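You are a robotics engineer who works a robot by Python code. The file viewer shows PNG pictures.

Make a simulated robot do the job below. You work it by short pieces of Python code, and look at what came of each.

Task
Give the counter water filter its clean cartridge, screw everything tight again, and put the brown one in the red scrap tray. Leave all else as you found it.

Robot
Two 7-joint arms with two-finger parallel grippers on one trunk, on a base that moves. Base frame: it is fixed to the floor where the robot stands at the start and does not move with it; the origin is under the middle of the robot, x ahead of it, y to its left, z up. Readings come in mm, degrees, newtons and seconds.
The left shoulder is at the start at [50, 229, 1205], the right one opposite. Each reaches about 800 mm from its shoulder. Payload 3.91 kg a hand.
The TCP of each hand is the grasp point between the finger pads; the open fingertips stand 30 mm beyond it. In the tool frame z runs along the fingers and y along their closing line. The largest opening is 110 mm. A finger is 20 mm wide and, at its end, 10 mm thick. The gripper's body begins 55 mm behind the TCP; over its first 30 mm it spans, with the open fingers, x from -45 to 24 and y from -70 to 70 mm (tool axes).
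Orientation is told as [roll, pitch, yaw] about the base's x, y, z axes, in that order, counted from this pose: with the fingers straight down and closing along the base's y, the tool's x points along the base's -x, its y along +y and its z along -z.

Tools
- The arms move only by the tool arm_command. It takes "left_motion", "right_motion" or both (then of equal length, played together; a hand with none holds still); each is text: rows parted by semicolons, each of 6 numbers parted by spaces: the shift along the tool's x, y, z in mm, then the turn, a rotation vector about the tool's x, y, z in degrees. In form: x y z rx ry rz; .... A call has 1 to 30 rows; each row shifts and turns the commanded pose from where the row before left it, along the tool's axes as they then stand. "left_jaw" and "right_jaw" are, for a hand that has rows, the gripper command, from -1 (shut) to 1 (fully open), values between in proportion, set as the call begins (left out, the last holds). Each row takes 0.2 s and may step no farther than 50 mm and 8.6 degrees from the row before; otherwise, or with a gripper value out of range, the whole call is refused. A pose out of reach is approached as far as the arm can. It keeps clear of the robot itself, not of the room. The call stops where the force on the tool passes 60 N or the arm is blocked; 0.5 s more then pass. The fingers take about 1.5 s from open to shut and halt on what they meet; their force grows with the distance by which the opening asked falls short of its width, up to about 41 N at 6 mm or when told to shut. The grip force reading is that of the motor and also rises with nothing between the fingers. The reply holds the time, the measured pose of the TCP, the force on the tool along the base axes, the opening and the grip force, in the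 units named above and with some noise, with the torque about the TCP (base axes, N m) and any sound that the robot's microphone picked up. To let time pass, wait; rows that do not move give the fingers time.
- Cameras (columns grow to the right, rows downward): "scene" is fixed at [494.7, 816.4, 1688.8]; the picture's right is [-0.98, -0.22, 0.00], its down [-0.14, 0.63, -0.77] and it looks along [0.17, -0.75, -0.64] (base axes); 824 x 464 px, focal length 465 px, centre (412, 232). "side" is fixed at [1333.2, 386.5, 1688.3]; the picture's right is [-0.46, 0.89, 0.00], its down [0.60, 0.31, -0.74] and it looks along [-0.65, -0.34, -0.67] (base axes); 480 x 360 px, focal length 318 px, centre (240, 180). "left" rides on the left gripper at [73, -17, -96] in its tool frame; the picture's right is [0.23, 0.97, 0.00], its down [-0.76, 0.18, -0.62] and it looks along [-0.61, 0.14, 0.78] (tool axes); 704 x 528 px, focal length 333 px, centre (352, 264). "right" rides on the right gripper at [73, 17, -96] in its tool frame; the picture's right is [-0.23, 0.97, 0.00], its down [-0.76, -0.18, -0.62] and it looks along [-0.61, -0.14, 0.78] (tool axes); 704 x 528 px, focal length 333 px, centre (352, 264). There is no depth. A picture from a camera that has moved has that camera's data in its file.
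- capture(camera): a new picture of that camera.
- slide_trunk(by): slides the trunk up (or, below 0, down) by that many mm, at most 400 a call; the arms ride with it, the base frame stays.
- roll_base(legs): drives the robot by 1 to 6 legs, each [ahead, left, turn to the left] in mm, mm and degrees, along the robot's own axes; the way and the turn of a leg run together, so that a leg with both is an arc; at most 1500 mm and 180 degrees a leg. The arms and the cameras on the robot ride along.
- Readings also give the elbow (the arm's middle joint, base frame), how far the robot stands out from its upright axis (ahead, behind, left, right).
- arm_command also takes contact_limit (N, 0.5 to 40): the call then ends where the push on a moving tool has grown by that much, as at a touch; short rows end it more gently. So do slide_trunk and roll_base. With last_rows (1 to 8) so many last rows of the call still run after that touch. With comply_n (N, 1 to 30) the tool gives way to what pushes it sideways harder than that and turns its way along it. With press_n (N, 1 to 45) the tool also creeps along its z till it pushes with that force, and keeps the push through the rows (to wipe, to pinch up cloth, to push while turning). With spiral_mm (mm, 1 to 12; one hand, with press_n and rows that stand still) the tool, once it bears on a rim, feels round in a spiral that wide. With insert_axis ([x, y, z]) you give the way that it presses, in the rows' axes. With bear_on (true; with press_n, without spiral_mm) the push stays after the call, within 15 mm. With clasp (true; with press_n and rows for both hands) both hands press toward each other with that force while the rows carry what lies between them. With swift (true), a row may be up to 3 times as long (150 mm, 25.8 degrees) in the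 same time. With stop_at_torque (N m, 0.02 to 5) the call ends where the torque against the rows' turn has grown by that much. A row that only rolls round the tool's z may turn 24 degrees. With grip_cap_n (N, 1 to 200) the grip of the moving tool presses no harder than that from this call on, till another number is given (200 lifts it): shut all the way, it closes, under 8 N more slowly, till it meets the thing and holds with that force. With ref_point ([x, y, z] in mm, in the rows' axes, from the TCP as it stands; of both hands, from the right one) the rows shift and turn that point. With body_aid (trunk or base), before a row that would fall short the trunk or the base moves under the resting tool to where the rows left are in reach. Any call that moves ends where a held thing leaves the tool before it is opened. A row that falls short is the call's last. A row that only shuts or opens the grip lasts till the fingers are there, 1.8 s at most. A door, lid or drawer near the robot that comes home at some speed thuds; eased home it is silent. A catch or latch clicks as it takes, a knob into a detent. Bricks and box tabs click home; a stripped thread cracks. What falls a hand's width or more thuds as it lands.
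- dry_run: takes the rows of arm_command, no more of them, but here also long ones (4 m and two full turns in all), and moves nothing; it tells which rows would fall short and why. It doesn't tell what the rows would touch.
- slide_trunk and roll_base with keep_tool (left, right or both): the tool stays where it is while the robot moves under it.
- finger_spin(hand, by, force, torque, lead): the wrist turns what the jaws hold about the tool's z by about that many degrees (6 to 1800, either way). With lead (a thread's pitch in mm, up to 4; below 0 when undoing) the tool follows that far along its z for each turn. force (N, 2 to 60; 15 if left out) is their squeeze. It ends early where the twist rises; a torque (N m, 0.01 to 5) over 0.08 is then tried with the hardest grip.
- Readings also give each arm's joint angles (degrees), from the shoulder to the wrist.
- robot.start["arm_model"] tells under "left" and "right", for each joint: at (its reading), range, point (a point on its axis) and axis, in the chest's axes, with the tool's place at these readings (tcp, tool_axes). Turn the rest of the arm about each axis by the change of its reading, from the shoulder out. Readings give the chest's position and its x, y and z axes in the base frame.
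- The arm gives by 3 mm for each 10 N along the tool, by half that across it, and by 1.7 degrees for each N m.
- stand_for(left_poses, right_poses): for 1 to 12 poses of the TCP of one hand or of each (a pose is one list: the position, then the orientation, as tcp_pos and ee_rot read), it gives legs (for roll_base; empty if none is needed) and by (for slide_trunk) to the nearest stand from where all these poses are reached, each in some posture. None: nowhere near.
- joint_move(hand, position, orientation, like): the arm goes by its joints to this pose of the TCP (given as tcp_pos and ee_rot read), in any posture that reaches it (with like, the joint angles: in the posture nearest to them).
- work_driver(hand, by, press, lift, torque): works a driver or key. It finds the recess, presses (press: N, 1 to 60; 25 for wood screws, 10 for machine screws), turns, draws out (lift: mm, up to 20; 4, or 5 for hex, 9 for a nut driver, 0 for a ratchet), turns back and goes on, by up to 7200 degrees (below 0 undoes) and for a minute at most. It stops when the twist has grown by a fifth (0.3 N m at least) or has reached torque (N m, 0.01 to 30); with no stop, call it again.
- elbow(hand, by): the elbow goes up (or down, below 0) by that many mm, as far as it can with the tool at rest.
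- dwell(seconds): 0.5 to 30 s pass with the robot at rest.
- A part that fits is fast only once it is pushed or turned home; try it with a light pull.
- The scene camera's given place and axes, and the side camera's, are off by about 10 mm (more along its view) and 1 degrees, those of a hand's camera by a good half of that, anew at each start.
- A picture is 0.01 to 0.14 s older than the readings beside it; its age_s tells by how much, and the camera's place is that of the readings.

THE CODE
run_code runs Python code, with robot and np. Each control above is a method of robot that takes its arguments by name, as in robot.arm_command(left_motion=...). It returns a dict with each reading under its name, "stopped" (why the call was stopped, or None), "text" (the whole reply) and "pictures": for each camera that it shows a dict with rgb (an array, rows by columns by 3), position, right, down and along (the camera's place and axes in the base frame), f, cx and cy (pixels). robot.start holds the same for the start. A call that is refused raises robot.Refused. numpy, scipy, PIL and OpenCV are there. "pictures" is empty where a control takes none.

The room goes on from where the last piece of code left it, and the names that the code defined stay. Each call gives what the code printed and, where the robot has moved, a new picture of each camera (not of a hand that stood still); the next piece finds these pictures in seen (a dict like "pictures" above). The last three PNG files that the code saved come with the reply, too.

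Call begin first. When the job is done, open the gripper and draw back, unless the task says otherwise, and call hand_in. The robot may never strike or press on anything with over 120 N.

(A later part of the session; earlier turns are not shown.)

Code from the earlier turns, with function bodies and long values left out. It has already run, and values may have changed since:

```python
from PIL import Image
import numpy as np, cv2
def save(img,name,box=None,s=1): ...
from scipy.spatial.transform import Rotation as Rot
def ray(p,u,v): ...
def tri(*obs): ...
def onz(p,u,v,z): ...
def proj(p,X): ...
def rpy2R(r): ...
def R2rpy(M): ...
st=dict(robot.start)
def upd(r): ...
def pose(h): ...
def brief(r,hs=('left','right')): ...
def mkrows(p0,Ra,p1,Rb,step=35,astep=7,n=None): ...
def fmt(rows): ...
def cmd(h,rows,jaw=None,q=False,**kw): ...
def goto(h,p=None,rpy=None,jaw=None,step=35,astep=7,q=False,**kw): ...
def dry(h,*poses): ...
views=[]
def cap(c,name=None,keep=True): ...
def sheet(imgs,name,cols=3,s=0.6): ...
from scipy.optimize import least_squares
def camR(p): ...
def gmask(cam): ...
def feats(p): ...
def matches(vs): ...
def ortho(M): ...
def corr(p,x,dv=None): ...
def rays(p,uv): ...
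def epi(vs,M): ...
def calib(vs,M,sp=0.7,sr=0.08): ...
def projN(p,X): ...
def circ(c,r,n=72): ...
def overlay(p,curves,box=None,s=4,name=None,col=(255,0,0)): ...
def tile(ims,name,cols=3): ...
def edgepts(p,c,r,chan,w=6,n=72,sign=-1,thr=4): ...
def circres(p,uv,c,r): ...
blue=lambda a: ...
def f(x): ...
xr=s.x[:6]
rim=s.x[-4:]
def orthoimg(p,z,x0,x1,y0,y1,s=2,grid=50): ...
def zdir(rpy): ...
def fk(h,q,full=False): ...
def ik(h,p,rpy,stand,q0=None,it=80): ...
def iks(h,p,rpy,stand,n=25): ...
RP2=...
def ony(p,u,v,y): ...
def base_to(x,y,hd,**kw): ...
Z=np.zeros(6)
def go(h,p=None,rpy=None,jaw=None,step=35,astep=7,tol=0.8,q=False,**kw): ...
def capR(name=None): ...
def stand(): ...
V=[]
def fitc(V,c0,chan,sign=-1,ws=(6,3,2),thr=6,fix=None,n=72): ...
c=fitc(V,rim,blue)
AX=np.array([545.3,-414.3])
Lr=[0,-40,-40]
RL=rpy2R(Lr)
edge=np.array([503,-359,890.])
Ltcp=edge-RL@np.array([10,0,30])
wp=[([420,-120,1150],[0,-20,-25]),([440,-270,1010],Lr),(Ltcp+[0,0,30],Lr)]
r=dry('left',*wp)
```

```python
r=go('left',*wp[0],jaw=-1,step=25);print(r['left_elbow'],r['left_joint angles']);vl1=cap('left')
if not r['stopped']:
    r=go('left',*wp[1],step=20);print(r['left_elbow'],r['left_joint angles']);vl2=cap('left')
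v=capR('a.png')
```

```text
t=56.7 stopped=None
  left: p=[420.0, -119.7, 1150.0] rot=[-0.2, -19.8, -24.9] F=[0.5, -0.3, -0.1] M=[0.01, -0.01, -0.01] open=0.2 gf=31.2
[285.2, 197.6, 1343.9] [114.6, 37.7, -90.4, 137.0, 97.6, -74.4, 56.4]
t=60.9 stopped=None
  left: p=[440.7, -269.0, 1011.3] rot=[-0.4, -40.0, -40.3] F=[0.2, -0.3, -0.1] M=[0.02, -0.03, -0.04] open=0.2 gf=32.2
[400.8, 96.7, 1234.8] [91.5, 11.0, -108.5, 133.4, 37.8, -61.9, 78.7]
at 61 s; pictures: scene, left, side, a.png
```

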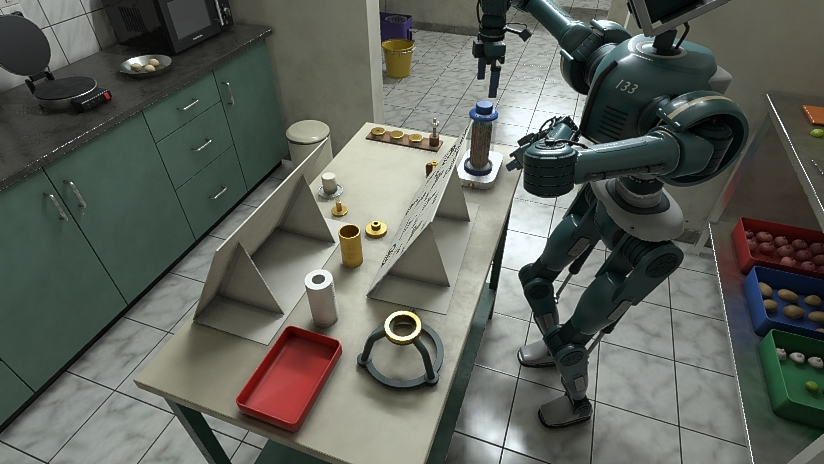

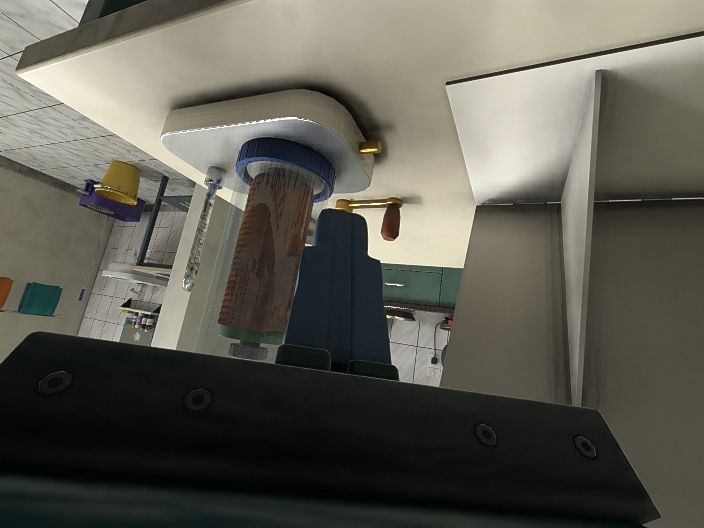

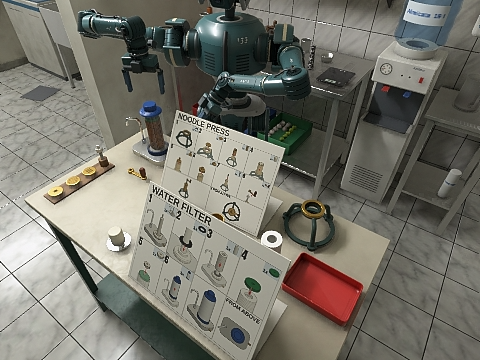

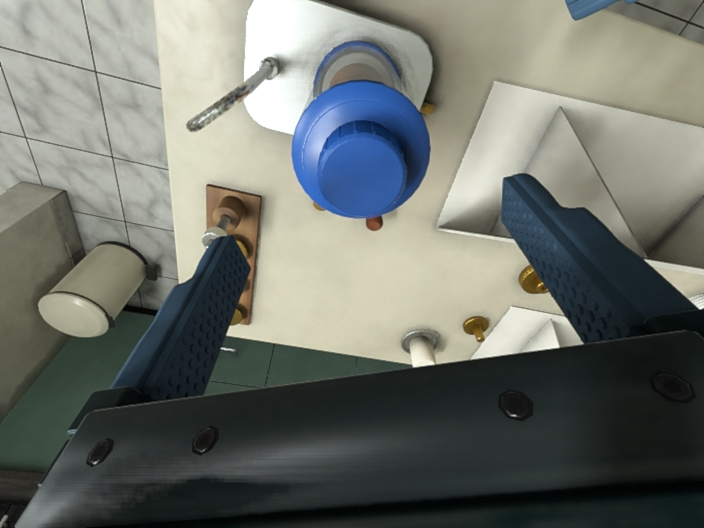

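```python
def saver(img,name,box=None,s=1):
    im=Image.fromarray(img)
    if box: im=im.crop(box)
    im=im.resize((int(im.width*s),int(im.height*s)),Image.LANCZOS).rotate(180)
    if name: im.save(name)
    return np.array(im)
saver(vl2['rgb'],'a.png',(140,70,400,380),4)
r=go('left',[445,-275,1085],Lr,jaw=1,step=20);vl3=cap('left')
saver(vl3['rgb'],'b.png',(140,30,400,380),4)
```

```text
t=63.8 stopped=None
  left: p=[444.0, -275.3, 1086.3] rot=[0.0, -39.5, -39.9] F=[-0.9, 0.0, 0.1] M=[-0.03, 0.02, -0.01] open=109.9 gf=0.1
at 64 s; pictures: scene, left, side, a.png, b.png
```

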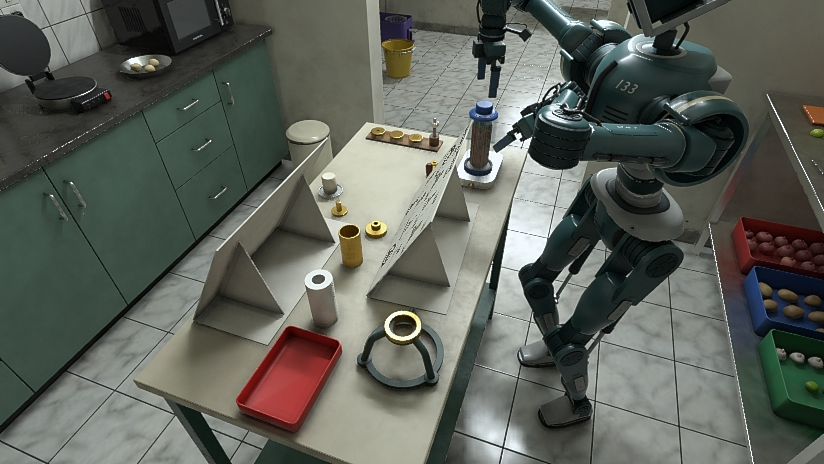

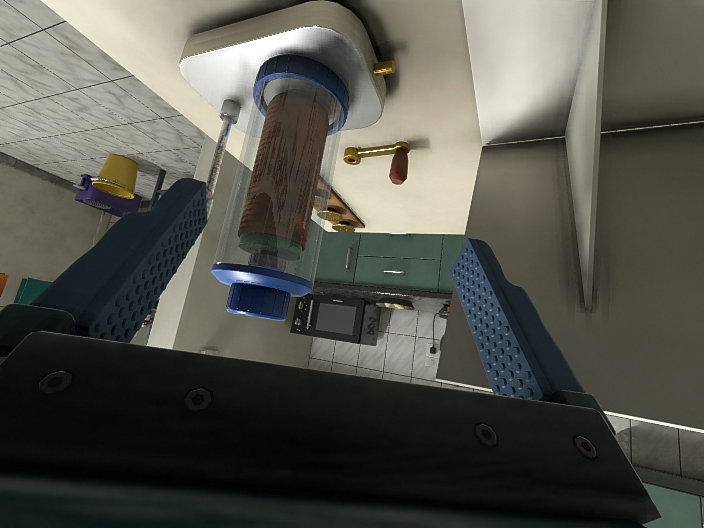

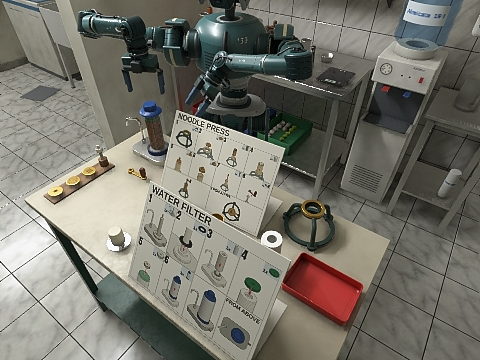

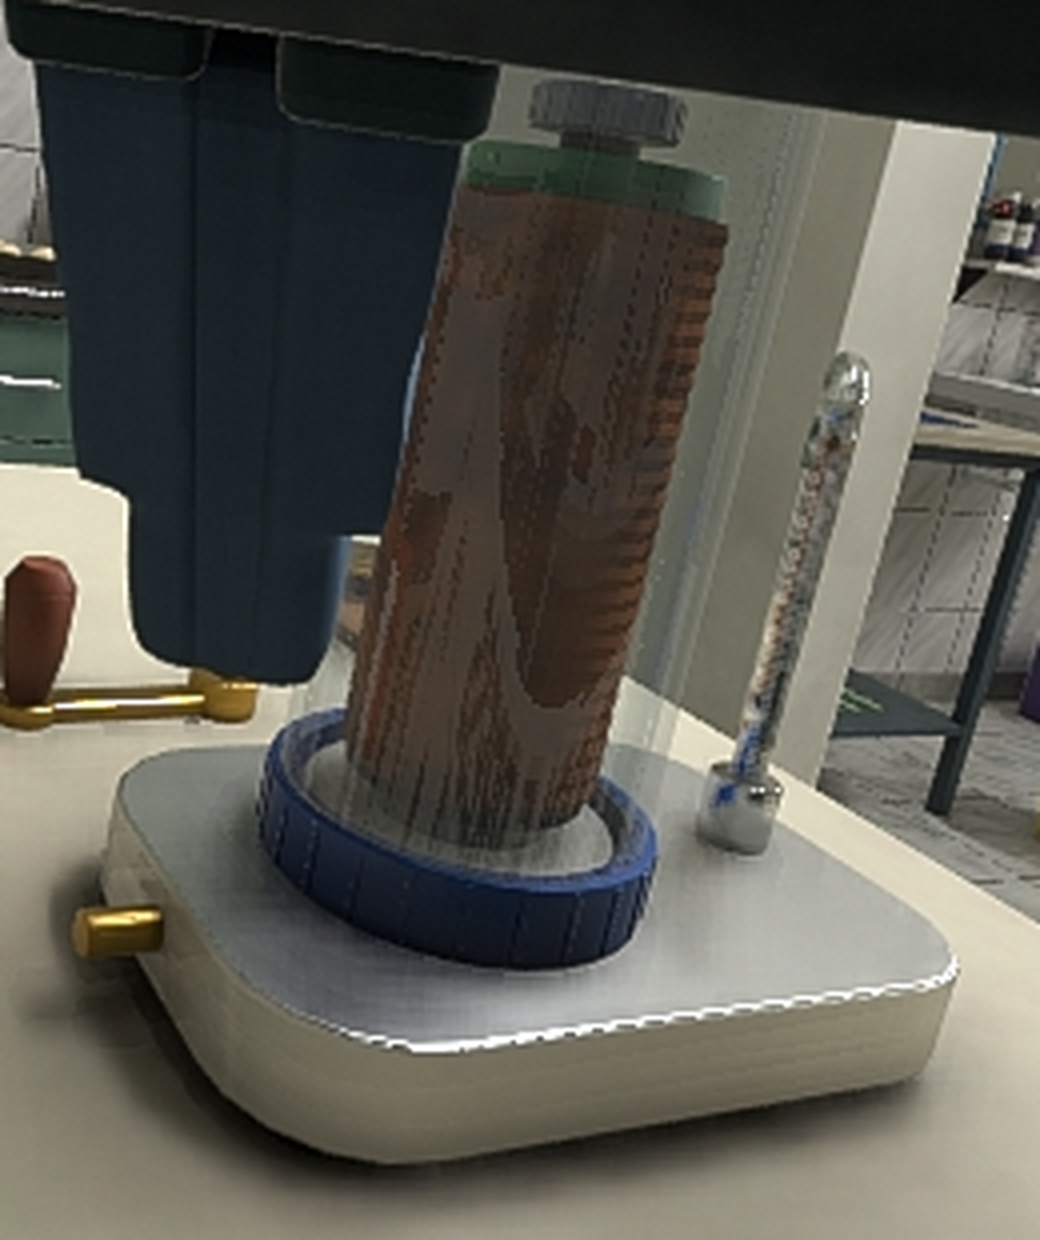

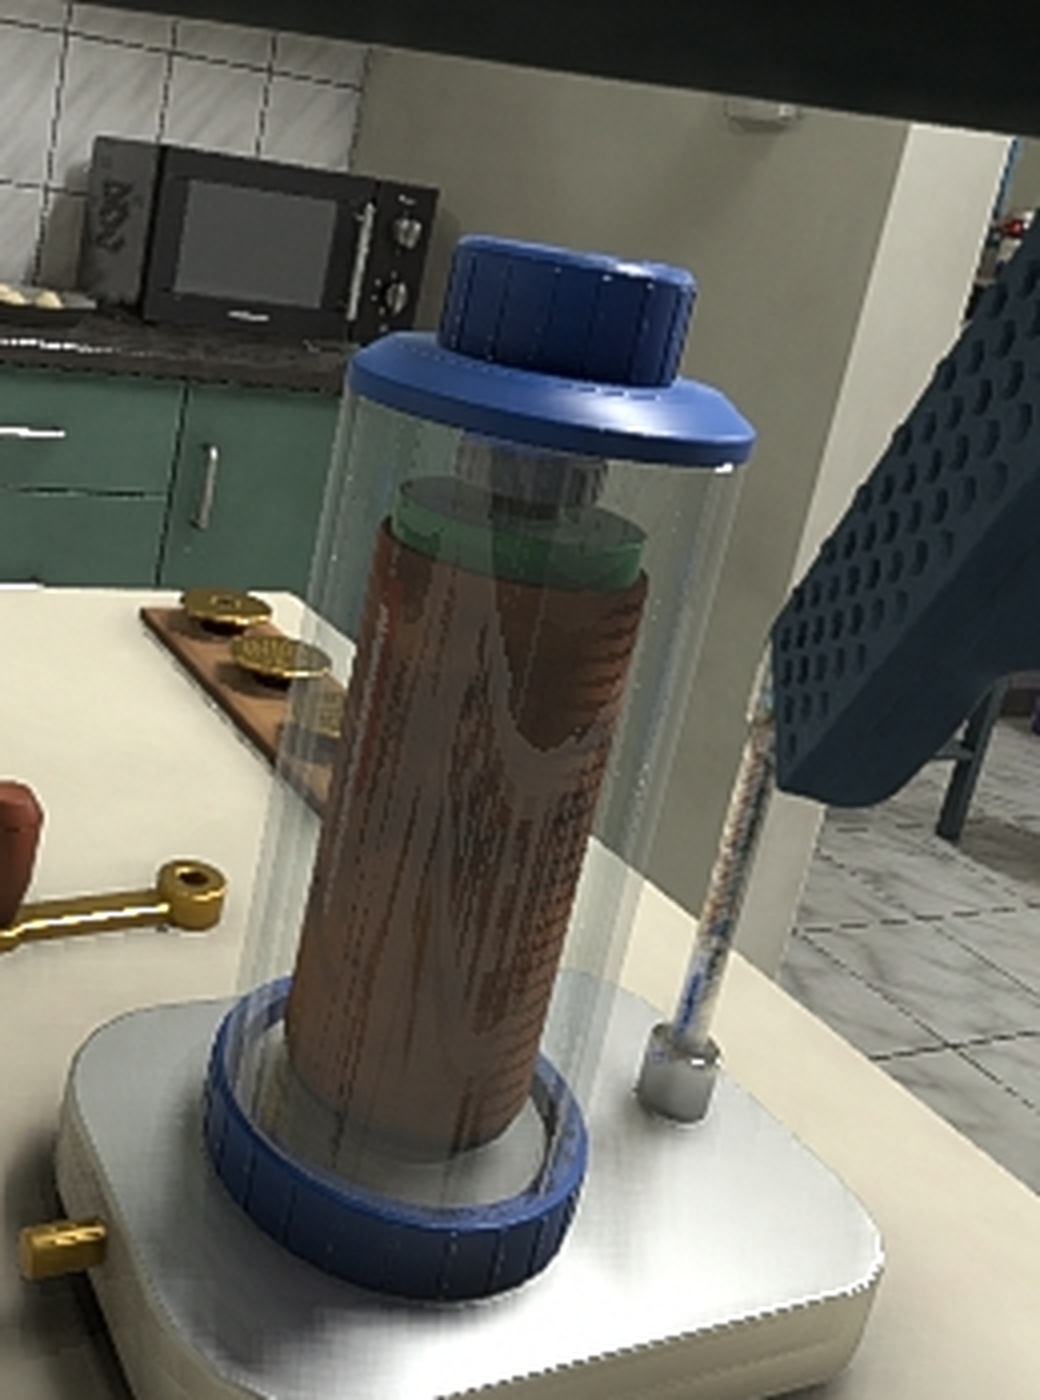

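```python
def touch(h,dz,lim=3,step=2.5,d=(0,0,-1),**kw):
    p0,Ra=pose(h);n=int(np.ceil(dz/step));row=np.r_[Ra.T@np.array(d,float)*dz/n,0,0,0]
    rows=[row]*n
    while rows:
        r=cmd(h,rows[:30],contact_limit=lim,q=True,**kw);rows=rows[30:]
        if r['stopped']: break
    brief(r,(h,));return r
def mv(h,d,**kw):
    p0,Ra=pose(h);return cmd(h,mkrows(p0,Ra,p0+np.array(d,float),Ra,kw.pop('step',25))+[Z],**kw)
r=go('right',[*AX,1150],[0,0,20],jaw=-1)
r=cmd('right',[Z]*4,q=True)
r=touch('right',25,3,1.5);print(r['text'])
r=go('right',[*AX,1175],[0,0,20]);r=cmd('right',[Z],jaw=1,q=True)
r=go('left',[440,-270,1010],Lr,jaw=-1,step=20)
r=go('left',Ltcp+[-10,8,30],Lr,step=15);print(r['left_elbow'],r['left_joint angles'])
v=capR('a.png')
```

```text
t=66.4 stopped=None
  right: p=[545.5, -414.8, 1150.9] rot=[0.0, -0.3, 20.2] F=[-0.3, 0.0, -0.1] M=[0.0, -0.01, 0.02] open=0.0 gf=31.0
t=70.6 stopped=stopped in row 14 (right hand): the force on the tool changed by as much as was asked; the commanded pose now lies on the row's line, as far along as the tool got
  right: p=[546.9, -415.1, 1130.7] rot=[0.0, -0.3, 20.2] F=[0.7, -0.1, 0.6] M=[-0.01, 0.01, -0.02] open=0.0 gf=31.2
time_s: 70.6
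left_tcp_pos: [443.9, -275.4, 1086.2]
left_ee_rot: [0.0, -39.5, -39.9]
left_wrist_force: [-0.4, 0.1, 0.3]
left_moment: [0.01, 0.03, 0.04]
left_opening: 109.9
left_grip_force: 0.1
left_joint angles: [101.2, 10.7, -98.2, 133.9, 54.8, -63.2, 75.7]
left_elbow: [393.7, 93.8, 1295.0]
right_tcp_pos: [546.9, -415.1, 1130.7]
right_ee_rot: [0.0, -0.3, 20.2]
right_wrist_force: [0.7, -0.1, 0.6]
right_moment: [-0.01, 0.01, -0.02]
right_opening: 0.0
right_grip_force: 31.2
right_joint angles: [126.3, 69.4, -110.9, 131.4, 107.7, -91.9, 59.5]
right_elbow: [476.3, -705.2, 1305.8]
right joints allow a turn about the tool's z of: [110.0, -230.0]
trunk travel left (down, up): [-457.0, 46.0]
robot x, y, heading: [152.3, -277.2, 19.8]
stands out: [420.0, 295.0, 334.0, 577.0]
chest position: [153.1, -278.1, 1236.2]
chest axes: [[0.9406, 0.3394, 0.0], [-0.3394, 0.9406, 0.0], [0.0, 0.0, 1.0]]
stops so far: 1
stopped in row 14 (right hand): the force on the tool changed by as much as was asked; the commanded pose now lies on the row's line, as far along as the tool got
t=72.8 stopped=None
  right: p=[544.9, -415.0, 1175.3] rot=[0.0, 0.2, 19.8] F=[-0.7, 0.2, -1.3] M=[-0.02, 0.0, -0.01] open=0.0 gf=31.1
t=77.7 stopped=None
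  left: p=[439.3, -271.5, 1008.3] rot=[0.3, -39.7, -40.3] F=[-0.1, -0.2, 0.0] M=[0.03, -0.01, -0.01] open=0.3 gf=30.3
t=81.0 stopped=None
  left: p=[483.1, -344.7, 948.2] rot=[-0.1, -40.0, -40.0] F=[-0.6, -1.5, -0.1] M=[0.02, 0.0, 0.01] open=0.3 gf=29.9
[425.3, 14.7, 1188.0] [82.7, -4.3, -112.3, 112.2, 33.2, -58.1, 78.3]
at 81 s; pictures: scene, right, left, side, a.png
```

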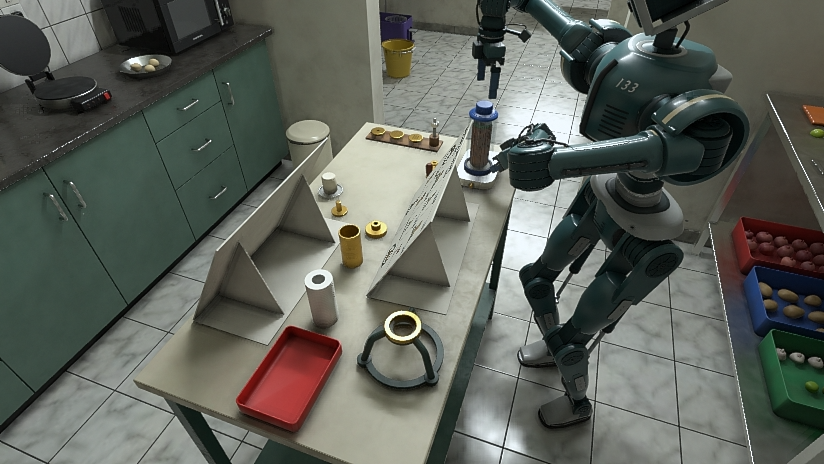

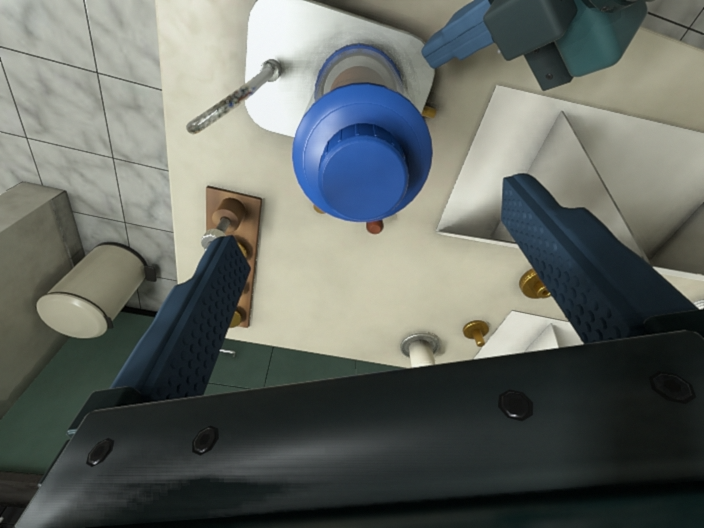

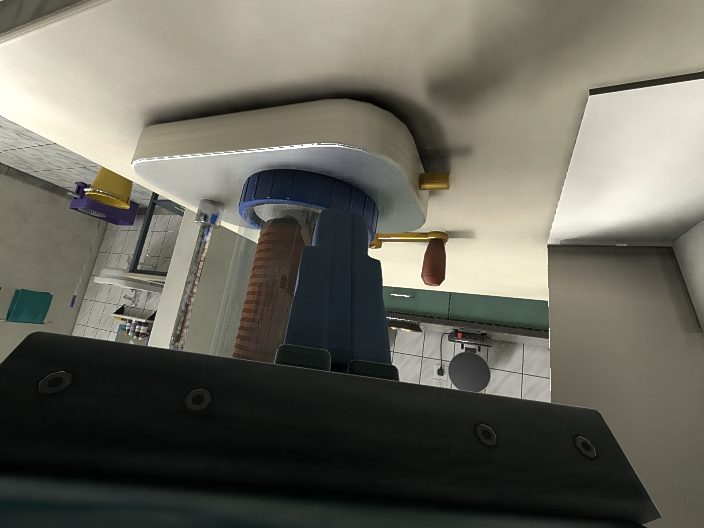

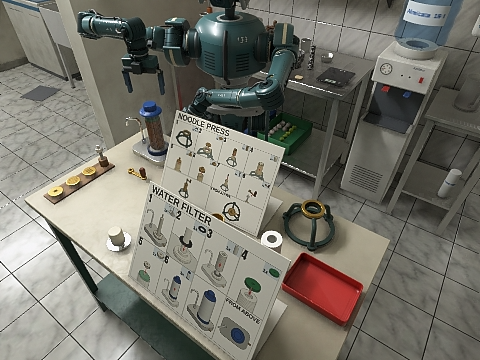

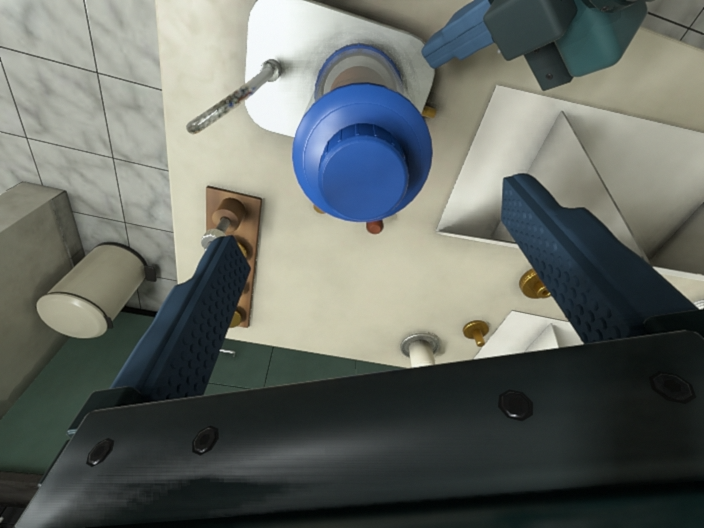

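```python
Rtc=pose('right')[1].T@camR(views[-1])
xr=xr.copy();xr[:3]+=Rtc.T@np.array([0,0,4.0]);print(xr)
KN=1100.7
Ltcp=Ltcp-[0,0,4]
r=go('left',Ltcp+[0,0,12],Lr,step=8)
r=touch('left',20,4,1.5)
p,Rl=pose('left');print('edge',p+Rl@[10,0,30])
v=capR();save(v['rgb'],'a.png',(300,0,560,160),4)
```

```text
[-4.83249832 -2.20686548  3.14921     0.27065959 -0.38399317  0.15044436]
t=83.7 stopped=None
  left: p=[494.6, -351.2, 929.7] rot=[0.3, -39.6, -40.3] F=[0.6, 0.1, 0.5] M=[0.02, 0.01, -0.02] open=0.3 gf=30.8
t=86.4 stopped=stopped in row 11 (left hand): the force on the tool changed by as much as was asked; the commanded pose now lies on the row's line, as far along as the tool got
  left: p=[491.8, -351.2, 916.8] rot=[0.3, -39.6, -40.3] F=[-0.1, 0.8, 0.2] M=[-0.01, 0.03, -0.02] open=0.3 gf=30.0
edge [ 500.60922933 -358.46481009  887.31067968]
at 86 s; pictures: scene, left, side, a.png
```

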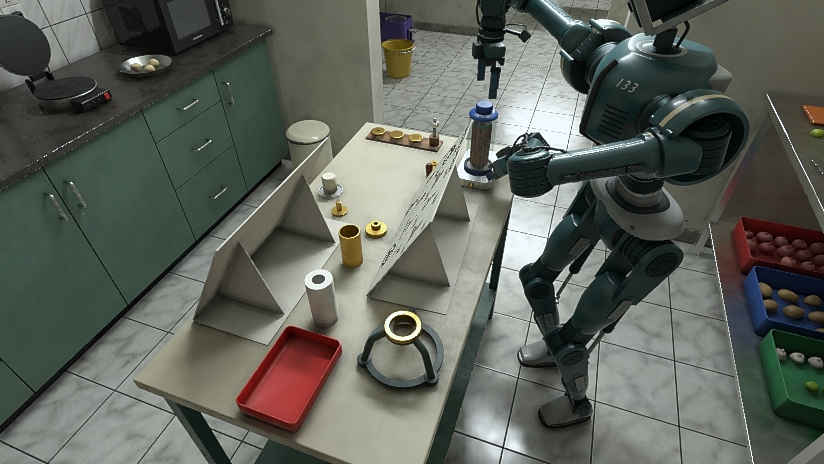

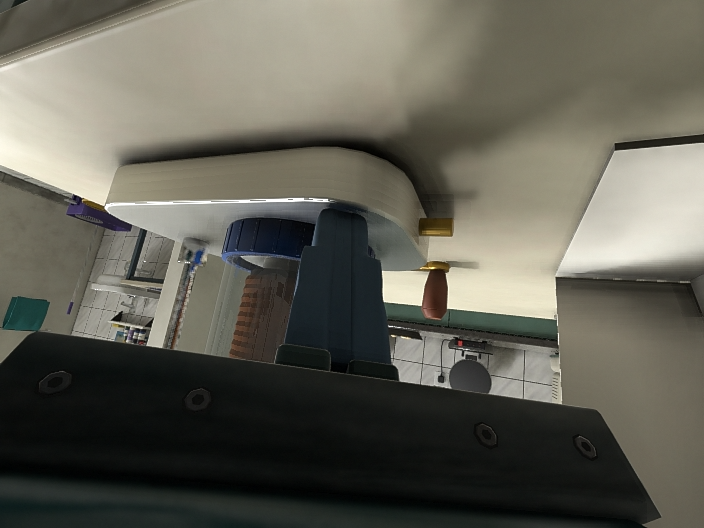

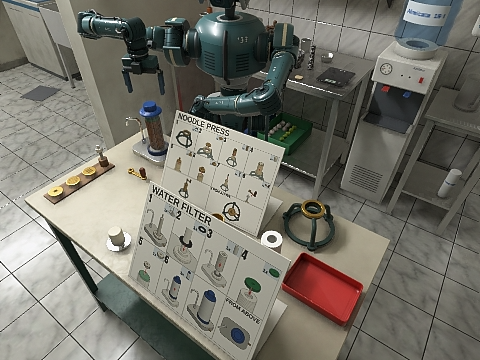

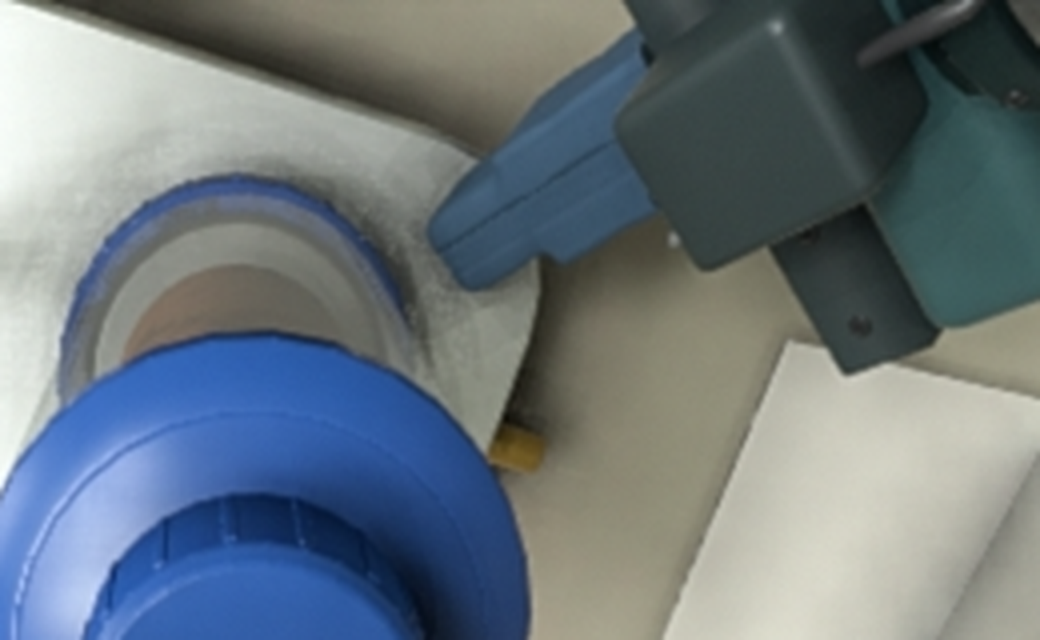

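```python
r=mv('left',[0,0,3]);r=mv('left',[2.5,-2.5,0])
r=touch('left',8,3,1.0)
def lpress(n=30):
    ax=pose('left')[1].T@np.array([0,0,-1.])
    r=cmd('left',[Z]*8,press_n=n,bear_on=True,insert_axis=[round(float(a),3) for a in ax]);return r
try:
    r=lpress(30);print(r['text'])
except robot.Refused as ex: print('refused',ex)
```

```text
t=87.0 stopped=None
  left: p=[492.4, -351.7, 919.9] rot=[0.3, -39.6, -40.3] F=[-0.5, 0.6, 0.3] M=[0.02, 0.02, 0.01] open=0.3 gf=30.8
t=87.4 stopped=None
  left: p=[495.6, -354.5, 920.2] rot=[0.3, -39.6, -40.2] F=[-0.8, 0.2, 0.4] M=[0.02, 0.01, 0.0] open=0.3 gf=30.3
t=89.0 stopped=stopped in row 5 (left hand): the force on the tool changed by as much as was asked; the commanded pose now lies on the row's line, as far along as the tool got
  left: p=[495.3, -353.6, 917.5] rot=[0.3, -39.6, -40.3] F=[0.2, 0.5, 0.0] M=[0.01, -0.03, 0.0] open=0.3 gf=30.4
t=90.7 stopped=None
  left: p=[494.9, -353.3, 917.1] rot=[0.5, -41.0, -40.5] F=[-1.5, 4.0, 28.6] M=[-0.11, -0.2, 0.06] open=0.3 gf=30.6
time_s: 90.7
left_tcp_pos: [494.9, -353.3, 917.1]
left_ee_rot: [0.5, -41.0, -40.5]
left_wrist_force: [-1.5, 4.0, 28.6]
left_mean force: [-2.22, 3.42, 24.35]
left_still pressing with: 30
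left_moment: [-0.11, -0.2, 0.06]
left_opening: 0.3
left_grip_force: 30.6
left_joint angles: [77.4, -5.8, -114.5, 105.7, 28.6, -55.3, 76.8]
left_elbow: [418.2, 8.9, 1161.3]
right_tcp_pos: [543.6, -413.3, 1176.5]
right_ee_rot: [-0.2, 0.1, 20.3]
right_wrist_force: [0.8, 0.8, -0.8]
right_mean force: [-0.24, 0.14, 0.04]
right_moment: [0.02, -0.02, 0.0]
right_opening: 109.8
right_grip_force: 0.0
right_joint angles: [129.9, 67.6, -106.1, 127.8, 114.7, -97.7, 59.4]
right_elbow: [473.3, -703.9, 1317.0]
left joints allow a turn about the tool's z of: [280.0, -150.0]
trunk travel left (down, up): [-454.0, 49.0]
robot x, y, heading: [152.3, -277.2, 19.8]
stands out: [411.0, 295.0, 295.0, 571.0]
chest position: [150.3, -277.1, 1234.2]
chest axes: [[0.9406, 0.3394, 0.0016], [-0.3394, 0.9406, -0.0014], [-0.002, 0.0008, 1.0]]
stops so far: 1
at 91 s; pictures: scene, side
```

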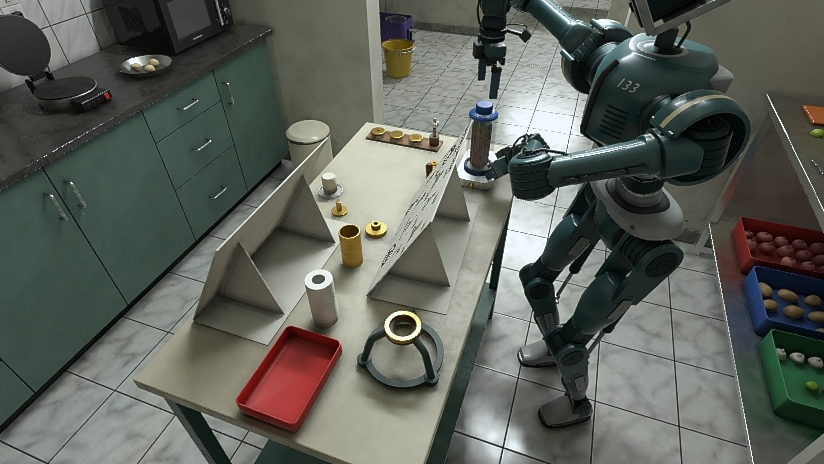

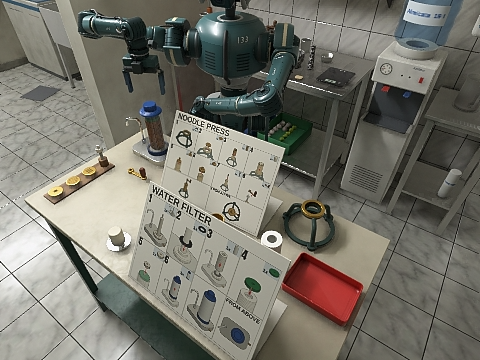

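```python
def jaw(mm): return float(np.clip(mm/55-1,-1,1))
r=go('right',[*AX,1150],[0,0,-60],jaw=jaw(70))
v=capR();c=fitc([v],[*AX,1074.8,41.1],blue,fix=[2,3])
r=go('right',[*AX,1114],[0,0,-60],step=6,tol=0.6,contact_limit=6)
if not r['stopped']:
    r=cmd('right',[Z],jaw=-1);r=cmd('right',[Z]*3);brief(r)
```

```text
t=95.6 stopped=None
  right: p=[544.7, -412.8, 1151.2] rot=[-0.3, 0.0, -59.5] F=[0.2, -0.3, -0.5] M=[0.03, 0.01, -0.04] open=70.3 gf=0.0
fit [ 544.59 -414.52 1074.8    41.1 ] med 0.06 [60]
t=99.2 stopped=None
  right: p=[544.5, -415.3, 1114.2] rot=[-0.1, -0.5, -59.9] F=[0.7, -0.3, -1.2] M=[-0.01, 0.04, -0.01] open=70.3 gf=0.2
t=100.4 stopped=None
  right: p=[544.8, -415.2, 1114.3] rot=[-0.1, -0.5, -59.9] F=[-1.9, -0.9, 0.2] M=[0.05, 0.05, 0.0] open=46.9 gf=40.8
t=101.1 stopped=None
  right: p=[544.8, -415.2, 1114.3] rot=[-0.1, -0.5, -59.9] F=[-1.0, -0.9, 0.4] M=[0.02, 0.05, 0.03] open=46.9 gf=41.0
t=101.1 stopped=None
  left: p=[494.9, -353.4, 917.1] rot=[0.6, -41.0, -40.6] F=[-3.6, 4.9, 31.5] M=[-0.04, -0.2, -0.01] open=0.3 gf=30.3
  right: p=[544.8, -415.2, 1114.3] rot=[-0.1, -0.5, -59.9] F=[-1.0, -0.9, 0.4] M=[0.02, 0.05, 0.03] open=46.9 gf=41.0
at 101 s; pictures: scene, right, side
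```

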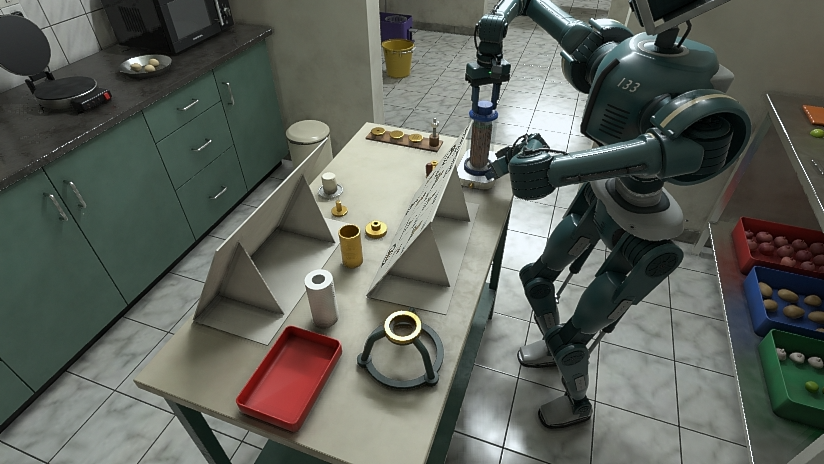

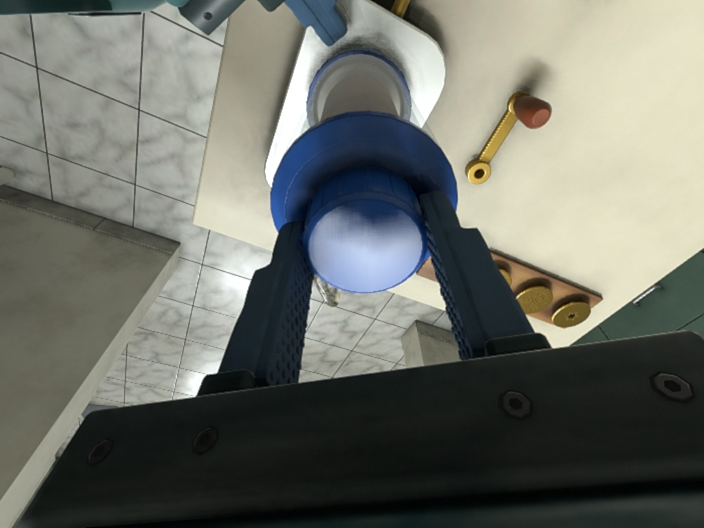

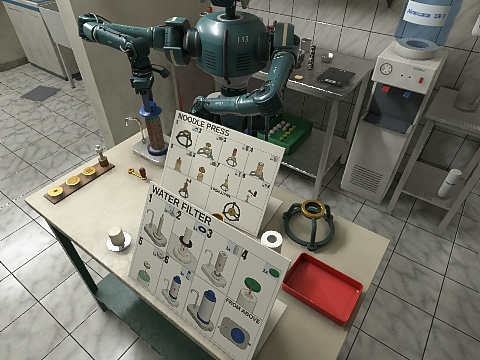

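```python
l0=cap('left')
def one(r,h='right'):
    print(f"p={r[h+'_tcp_pos']} rot={r[h+'_ee_rot']} F={r[h+'_wrist_force']} M={r[h+'_moment']} o={r[h+'_opening']} LF={r['left_wrist_force']}",r['stopped'] or '',r.get('sound',''),[ (k,v) for k,v in r.items() if 'hear' in k or 'sound' in k])
for i in range(12):
    r=cmd('right',[[0,0,0,0,0,-(1 if i<4 else 3)]],q=True);one(r)
    if r['stopped'] or abs(r['right_moment'][2])>1.5: break
l1=cap('left')
tile([saver(l['rgb'],None,(90,130,470,330),3) for l in(l0,l1)],'a.png',1)
```

```text
p=[544.8, -415.3, 1114.3] rot=[-0.1, -0.4, -59.9] F=[-0.1, 1.3, -0.2] M=[0.02, 0.12, -0.39] o=46.9 LF=[-3.5, 6.2, 31.5]   []
p=[544.8, -415.2, 1114.3] rot=[-0.1, -0.2, -59.1] F=[-2.1, 1.2, -0.8] M=[0.08, 0.03, -0.39] o=46.9 LF=[-2.3, 5.1, 31.8]   []
p=[544.8, -415.2, 1114.3] rot=[-0.1, -0.4, -57.7] F=[-3.6, 0.1, -0.3] M=[0.04, 0.03, -0.41] o=46.9 LF=[-2.3, 6.8, 31.3]   []
p=[544.8, -415.2, 1114.3] rot=[-0.2, -0.3, -56.8] F=[-2.9, -0.1, -0.5] M=[0.07, 0.1, -0.39] o=46.9 LF=[-2.8, 6.1, 30.9]   []
p=[544.9, -415.2, 1114.3] rot=[-0.1, -0.4, -54.0] F=[-2.4, -1.1, 0.0] M=[0.06, 0.05, -0.36] o=46.9 LF=[-2.7, 5.6, 30.8]   []
p=[544.9, -415.2, 1114.4] rot=[-0.1, -0.3, -50.7] F=[-3.5, -1.1, -0.5] M=[0.05, 0.07, -0.37] o=46.9 LF=[-3.2, 5.4, 31.5]   []
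p=[544.9, -415.2, 1114.4] rot=[-0.1, -0.3, -47.7] F=[-1.9, 0.1, -0.1] M=[0.01, 0.06, -0.31] o=46.9 LF=[-3.8, 5.4, 31.6]   []
p=[544.9, -415.1, 1114.4] rot=[-0.1, -0.2, -44.5] F=[-2.0, -0.2, -0.4] M=[0.02, 0.05, -0.25] o=46.9 LF=[-3.9, 5.1, 31.5]   []
p=[545.0, -415.1, 1114.4] rot=[-0.1, -0.2, -41.5] F=[-3.3, -1.7, 0.1] M=[0.02, 0.07, -0.22] o=46.9 LF=[-3.5, 6.1, 31.0]   []
p=[545.0, -415.1, 1114.5] rot=[-0.1, -0.3, -38.4] F=[-2.2, -1.5, 0.0] M=[0.0, 0.11, -0.17] o=46.9 LF=[-2.8, 6.1, 31.8]   []
p=[545.0, -415.1, 1114.5] rot=[0.0, -0.4, -35.5] F=[-1.5, -0.6, -0.9] M=[0.05, 0.06, -0.11] o=46.9 LF=[-3.0, 5.4, 30.6]   []
p=[545.0, -415.0, 1114.5] rot=[-0.1, -0.3, -32.6] F=[-1.8, -0.1, -0.5] M=[0.01, 0.05, -0.05] o=46.9 LF=[-3.6, 5.2, 30.9]   []
at 107 s; pictures: scene, right, side, a.png
```

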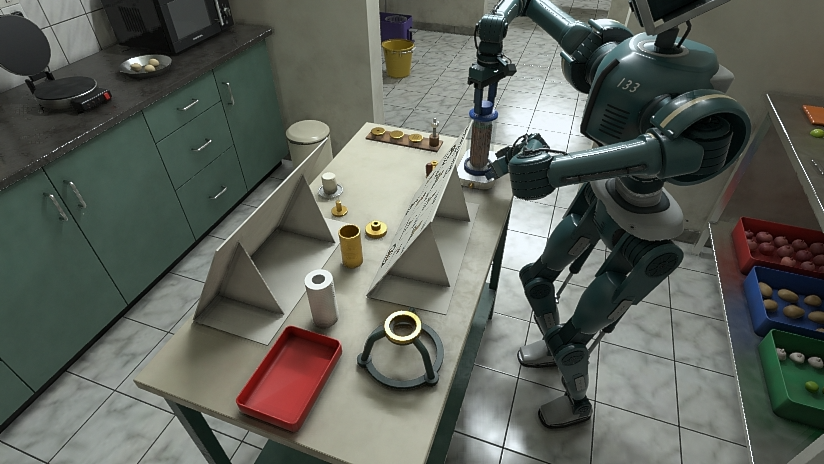

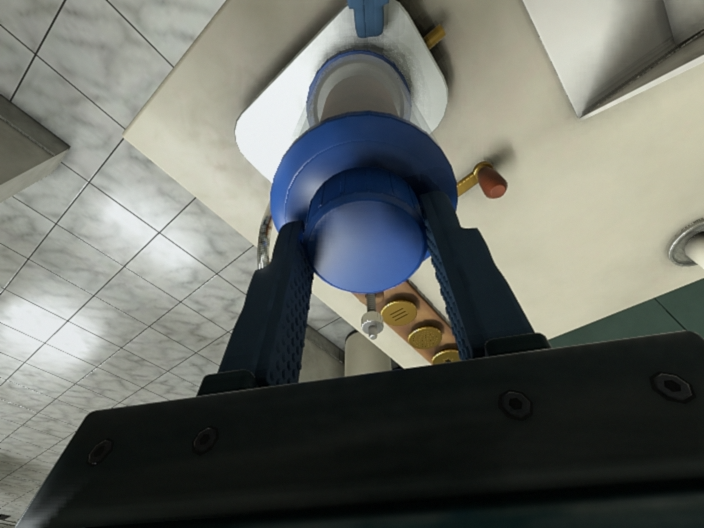

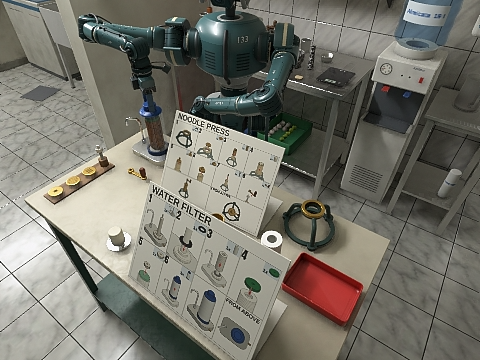

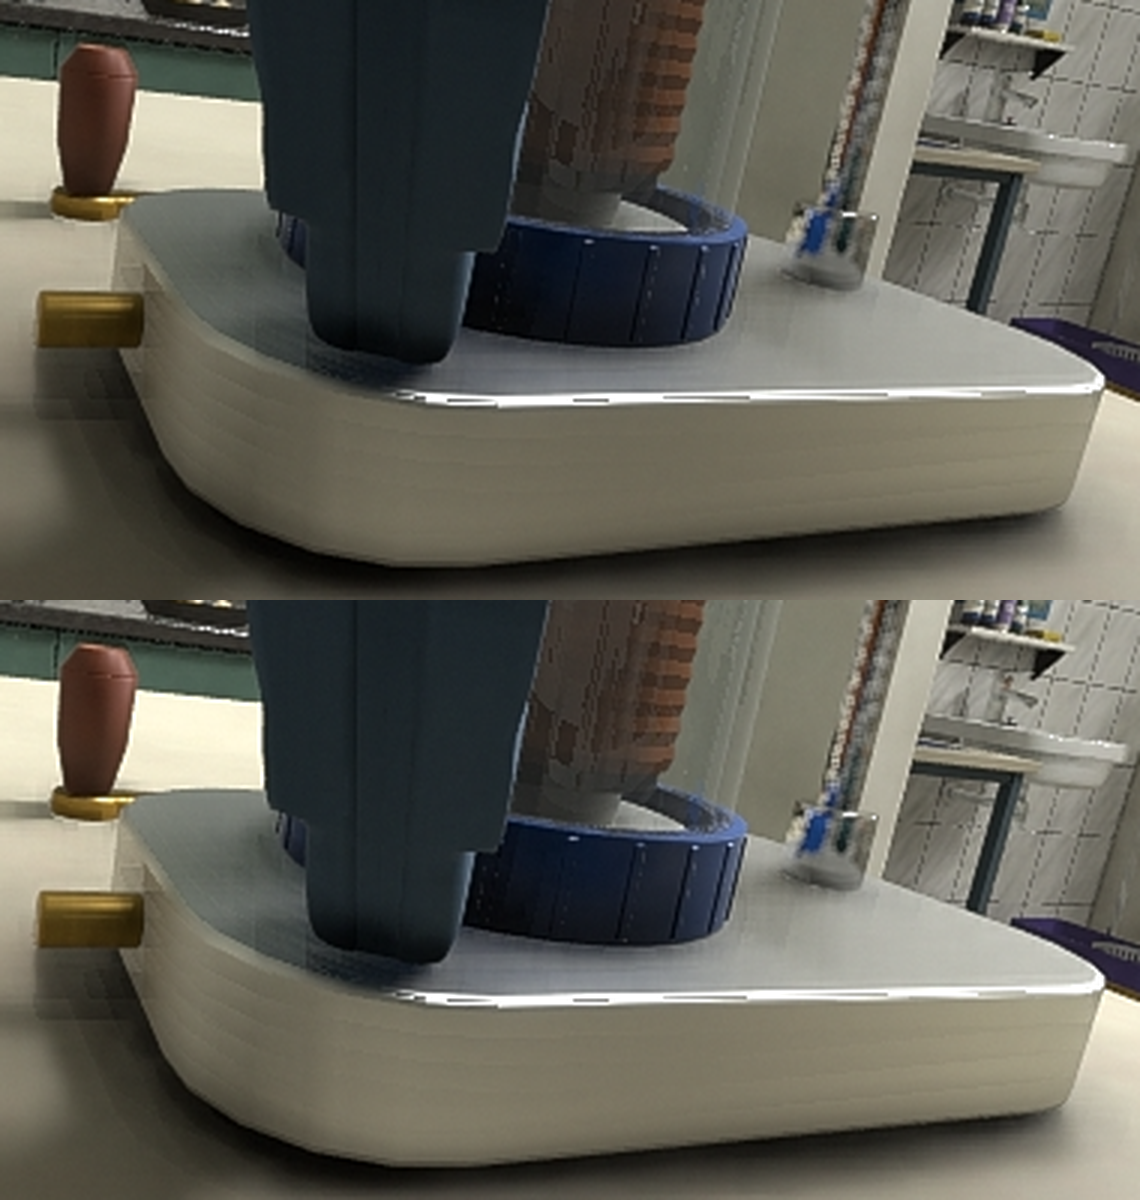

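```python
def turn(deg,lead,step=12,h='right',**kw):
    # deg>0: anticlockwise from above (undoing), rises by lead per turn
    n=int(np.ceil(abs(deg)/step));d=deg/n
    r=cmd(h,[[0,0,-lead*d/360,0,0,-d]]*n+[Z],q=True,**kw);one(r,h);return r
for i in range(6):
    r=turn(40,3)
    if r['stopped'] or np.linalg.norm(r['right_wrist_force'])>12: break
print(r['right_joint angles'])
l1=cap('left');saver(l1['rgb'],'a.png',(90,130,470,330),3);
```

```text
p=[544.8, -413.9, 1114.0] rot=[-0.1, -0.2, 8.0] F=[-3.7, 1.9, -1.1] M=[0.02, -0.19, -0.03] o=46.9 LF=[-2.6, 5.6, 30.2]   []
p=[544.6, -413.6, 1114.3] rot=[-0.1, -0.2, 48.0] F=[0.5, 3.6, 0.4] M=[0.04, -0.24, -0.04] o=46.9 LF=[-2.7, 5.6, 32.3]   []
p=[543.9, -413.2, 1114.3] rot=[0.0, -0.2, 87.8] F=[-0.2, 1.9, -0.3] M=[0.27, 0.16, -0.03] o=46.9 LF=[-2.7, 2.1, 30.4]   []
p=[543.5, -413.4, 1114.7] rot=[-0.1, -0.1, 128.1] F=[-3.2, 4.6, 0.3] M=[0.26, 0.08, -0.03] o=46.9 LF=[-1.9, 3.8, 31.1]   []
p=[544.6, -413.8, 1116.2] rot=[-0.1, -0.2, 168.0] F=[-4.7, 2.5, -0.1] M=[0.28, 0.09, -0.01] o=46.9 LF=[-2.1, 3.8, 29.9]   []
p=[544.7, -414.2, 1116.5] rot=[-0.2, -0.2, -151.7] F=[-5.9, 2.3, -2.7] M=[0.03, 0.01, -0.05] o=46.9 LF=[-1.8, 3.4, 30.3]   []
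[116.7, 70.6, -104.0, 131.9, 104.4, -92.7, -127.9]
at 114 s; pictures: scene, right, side, a.png
```

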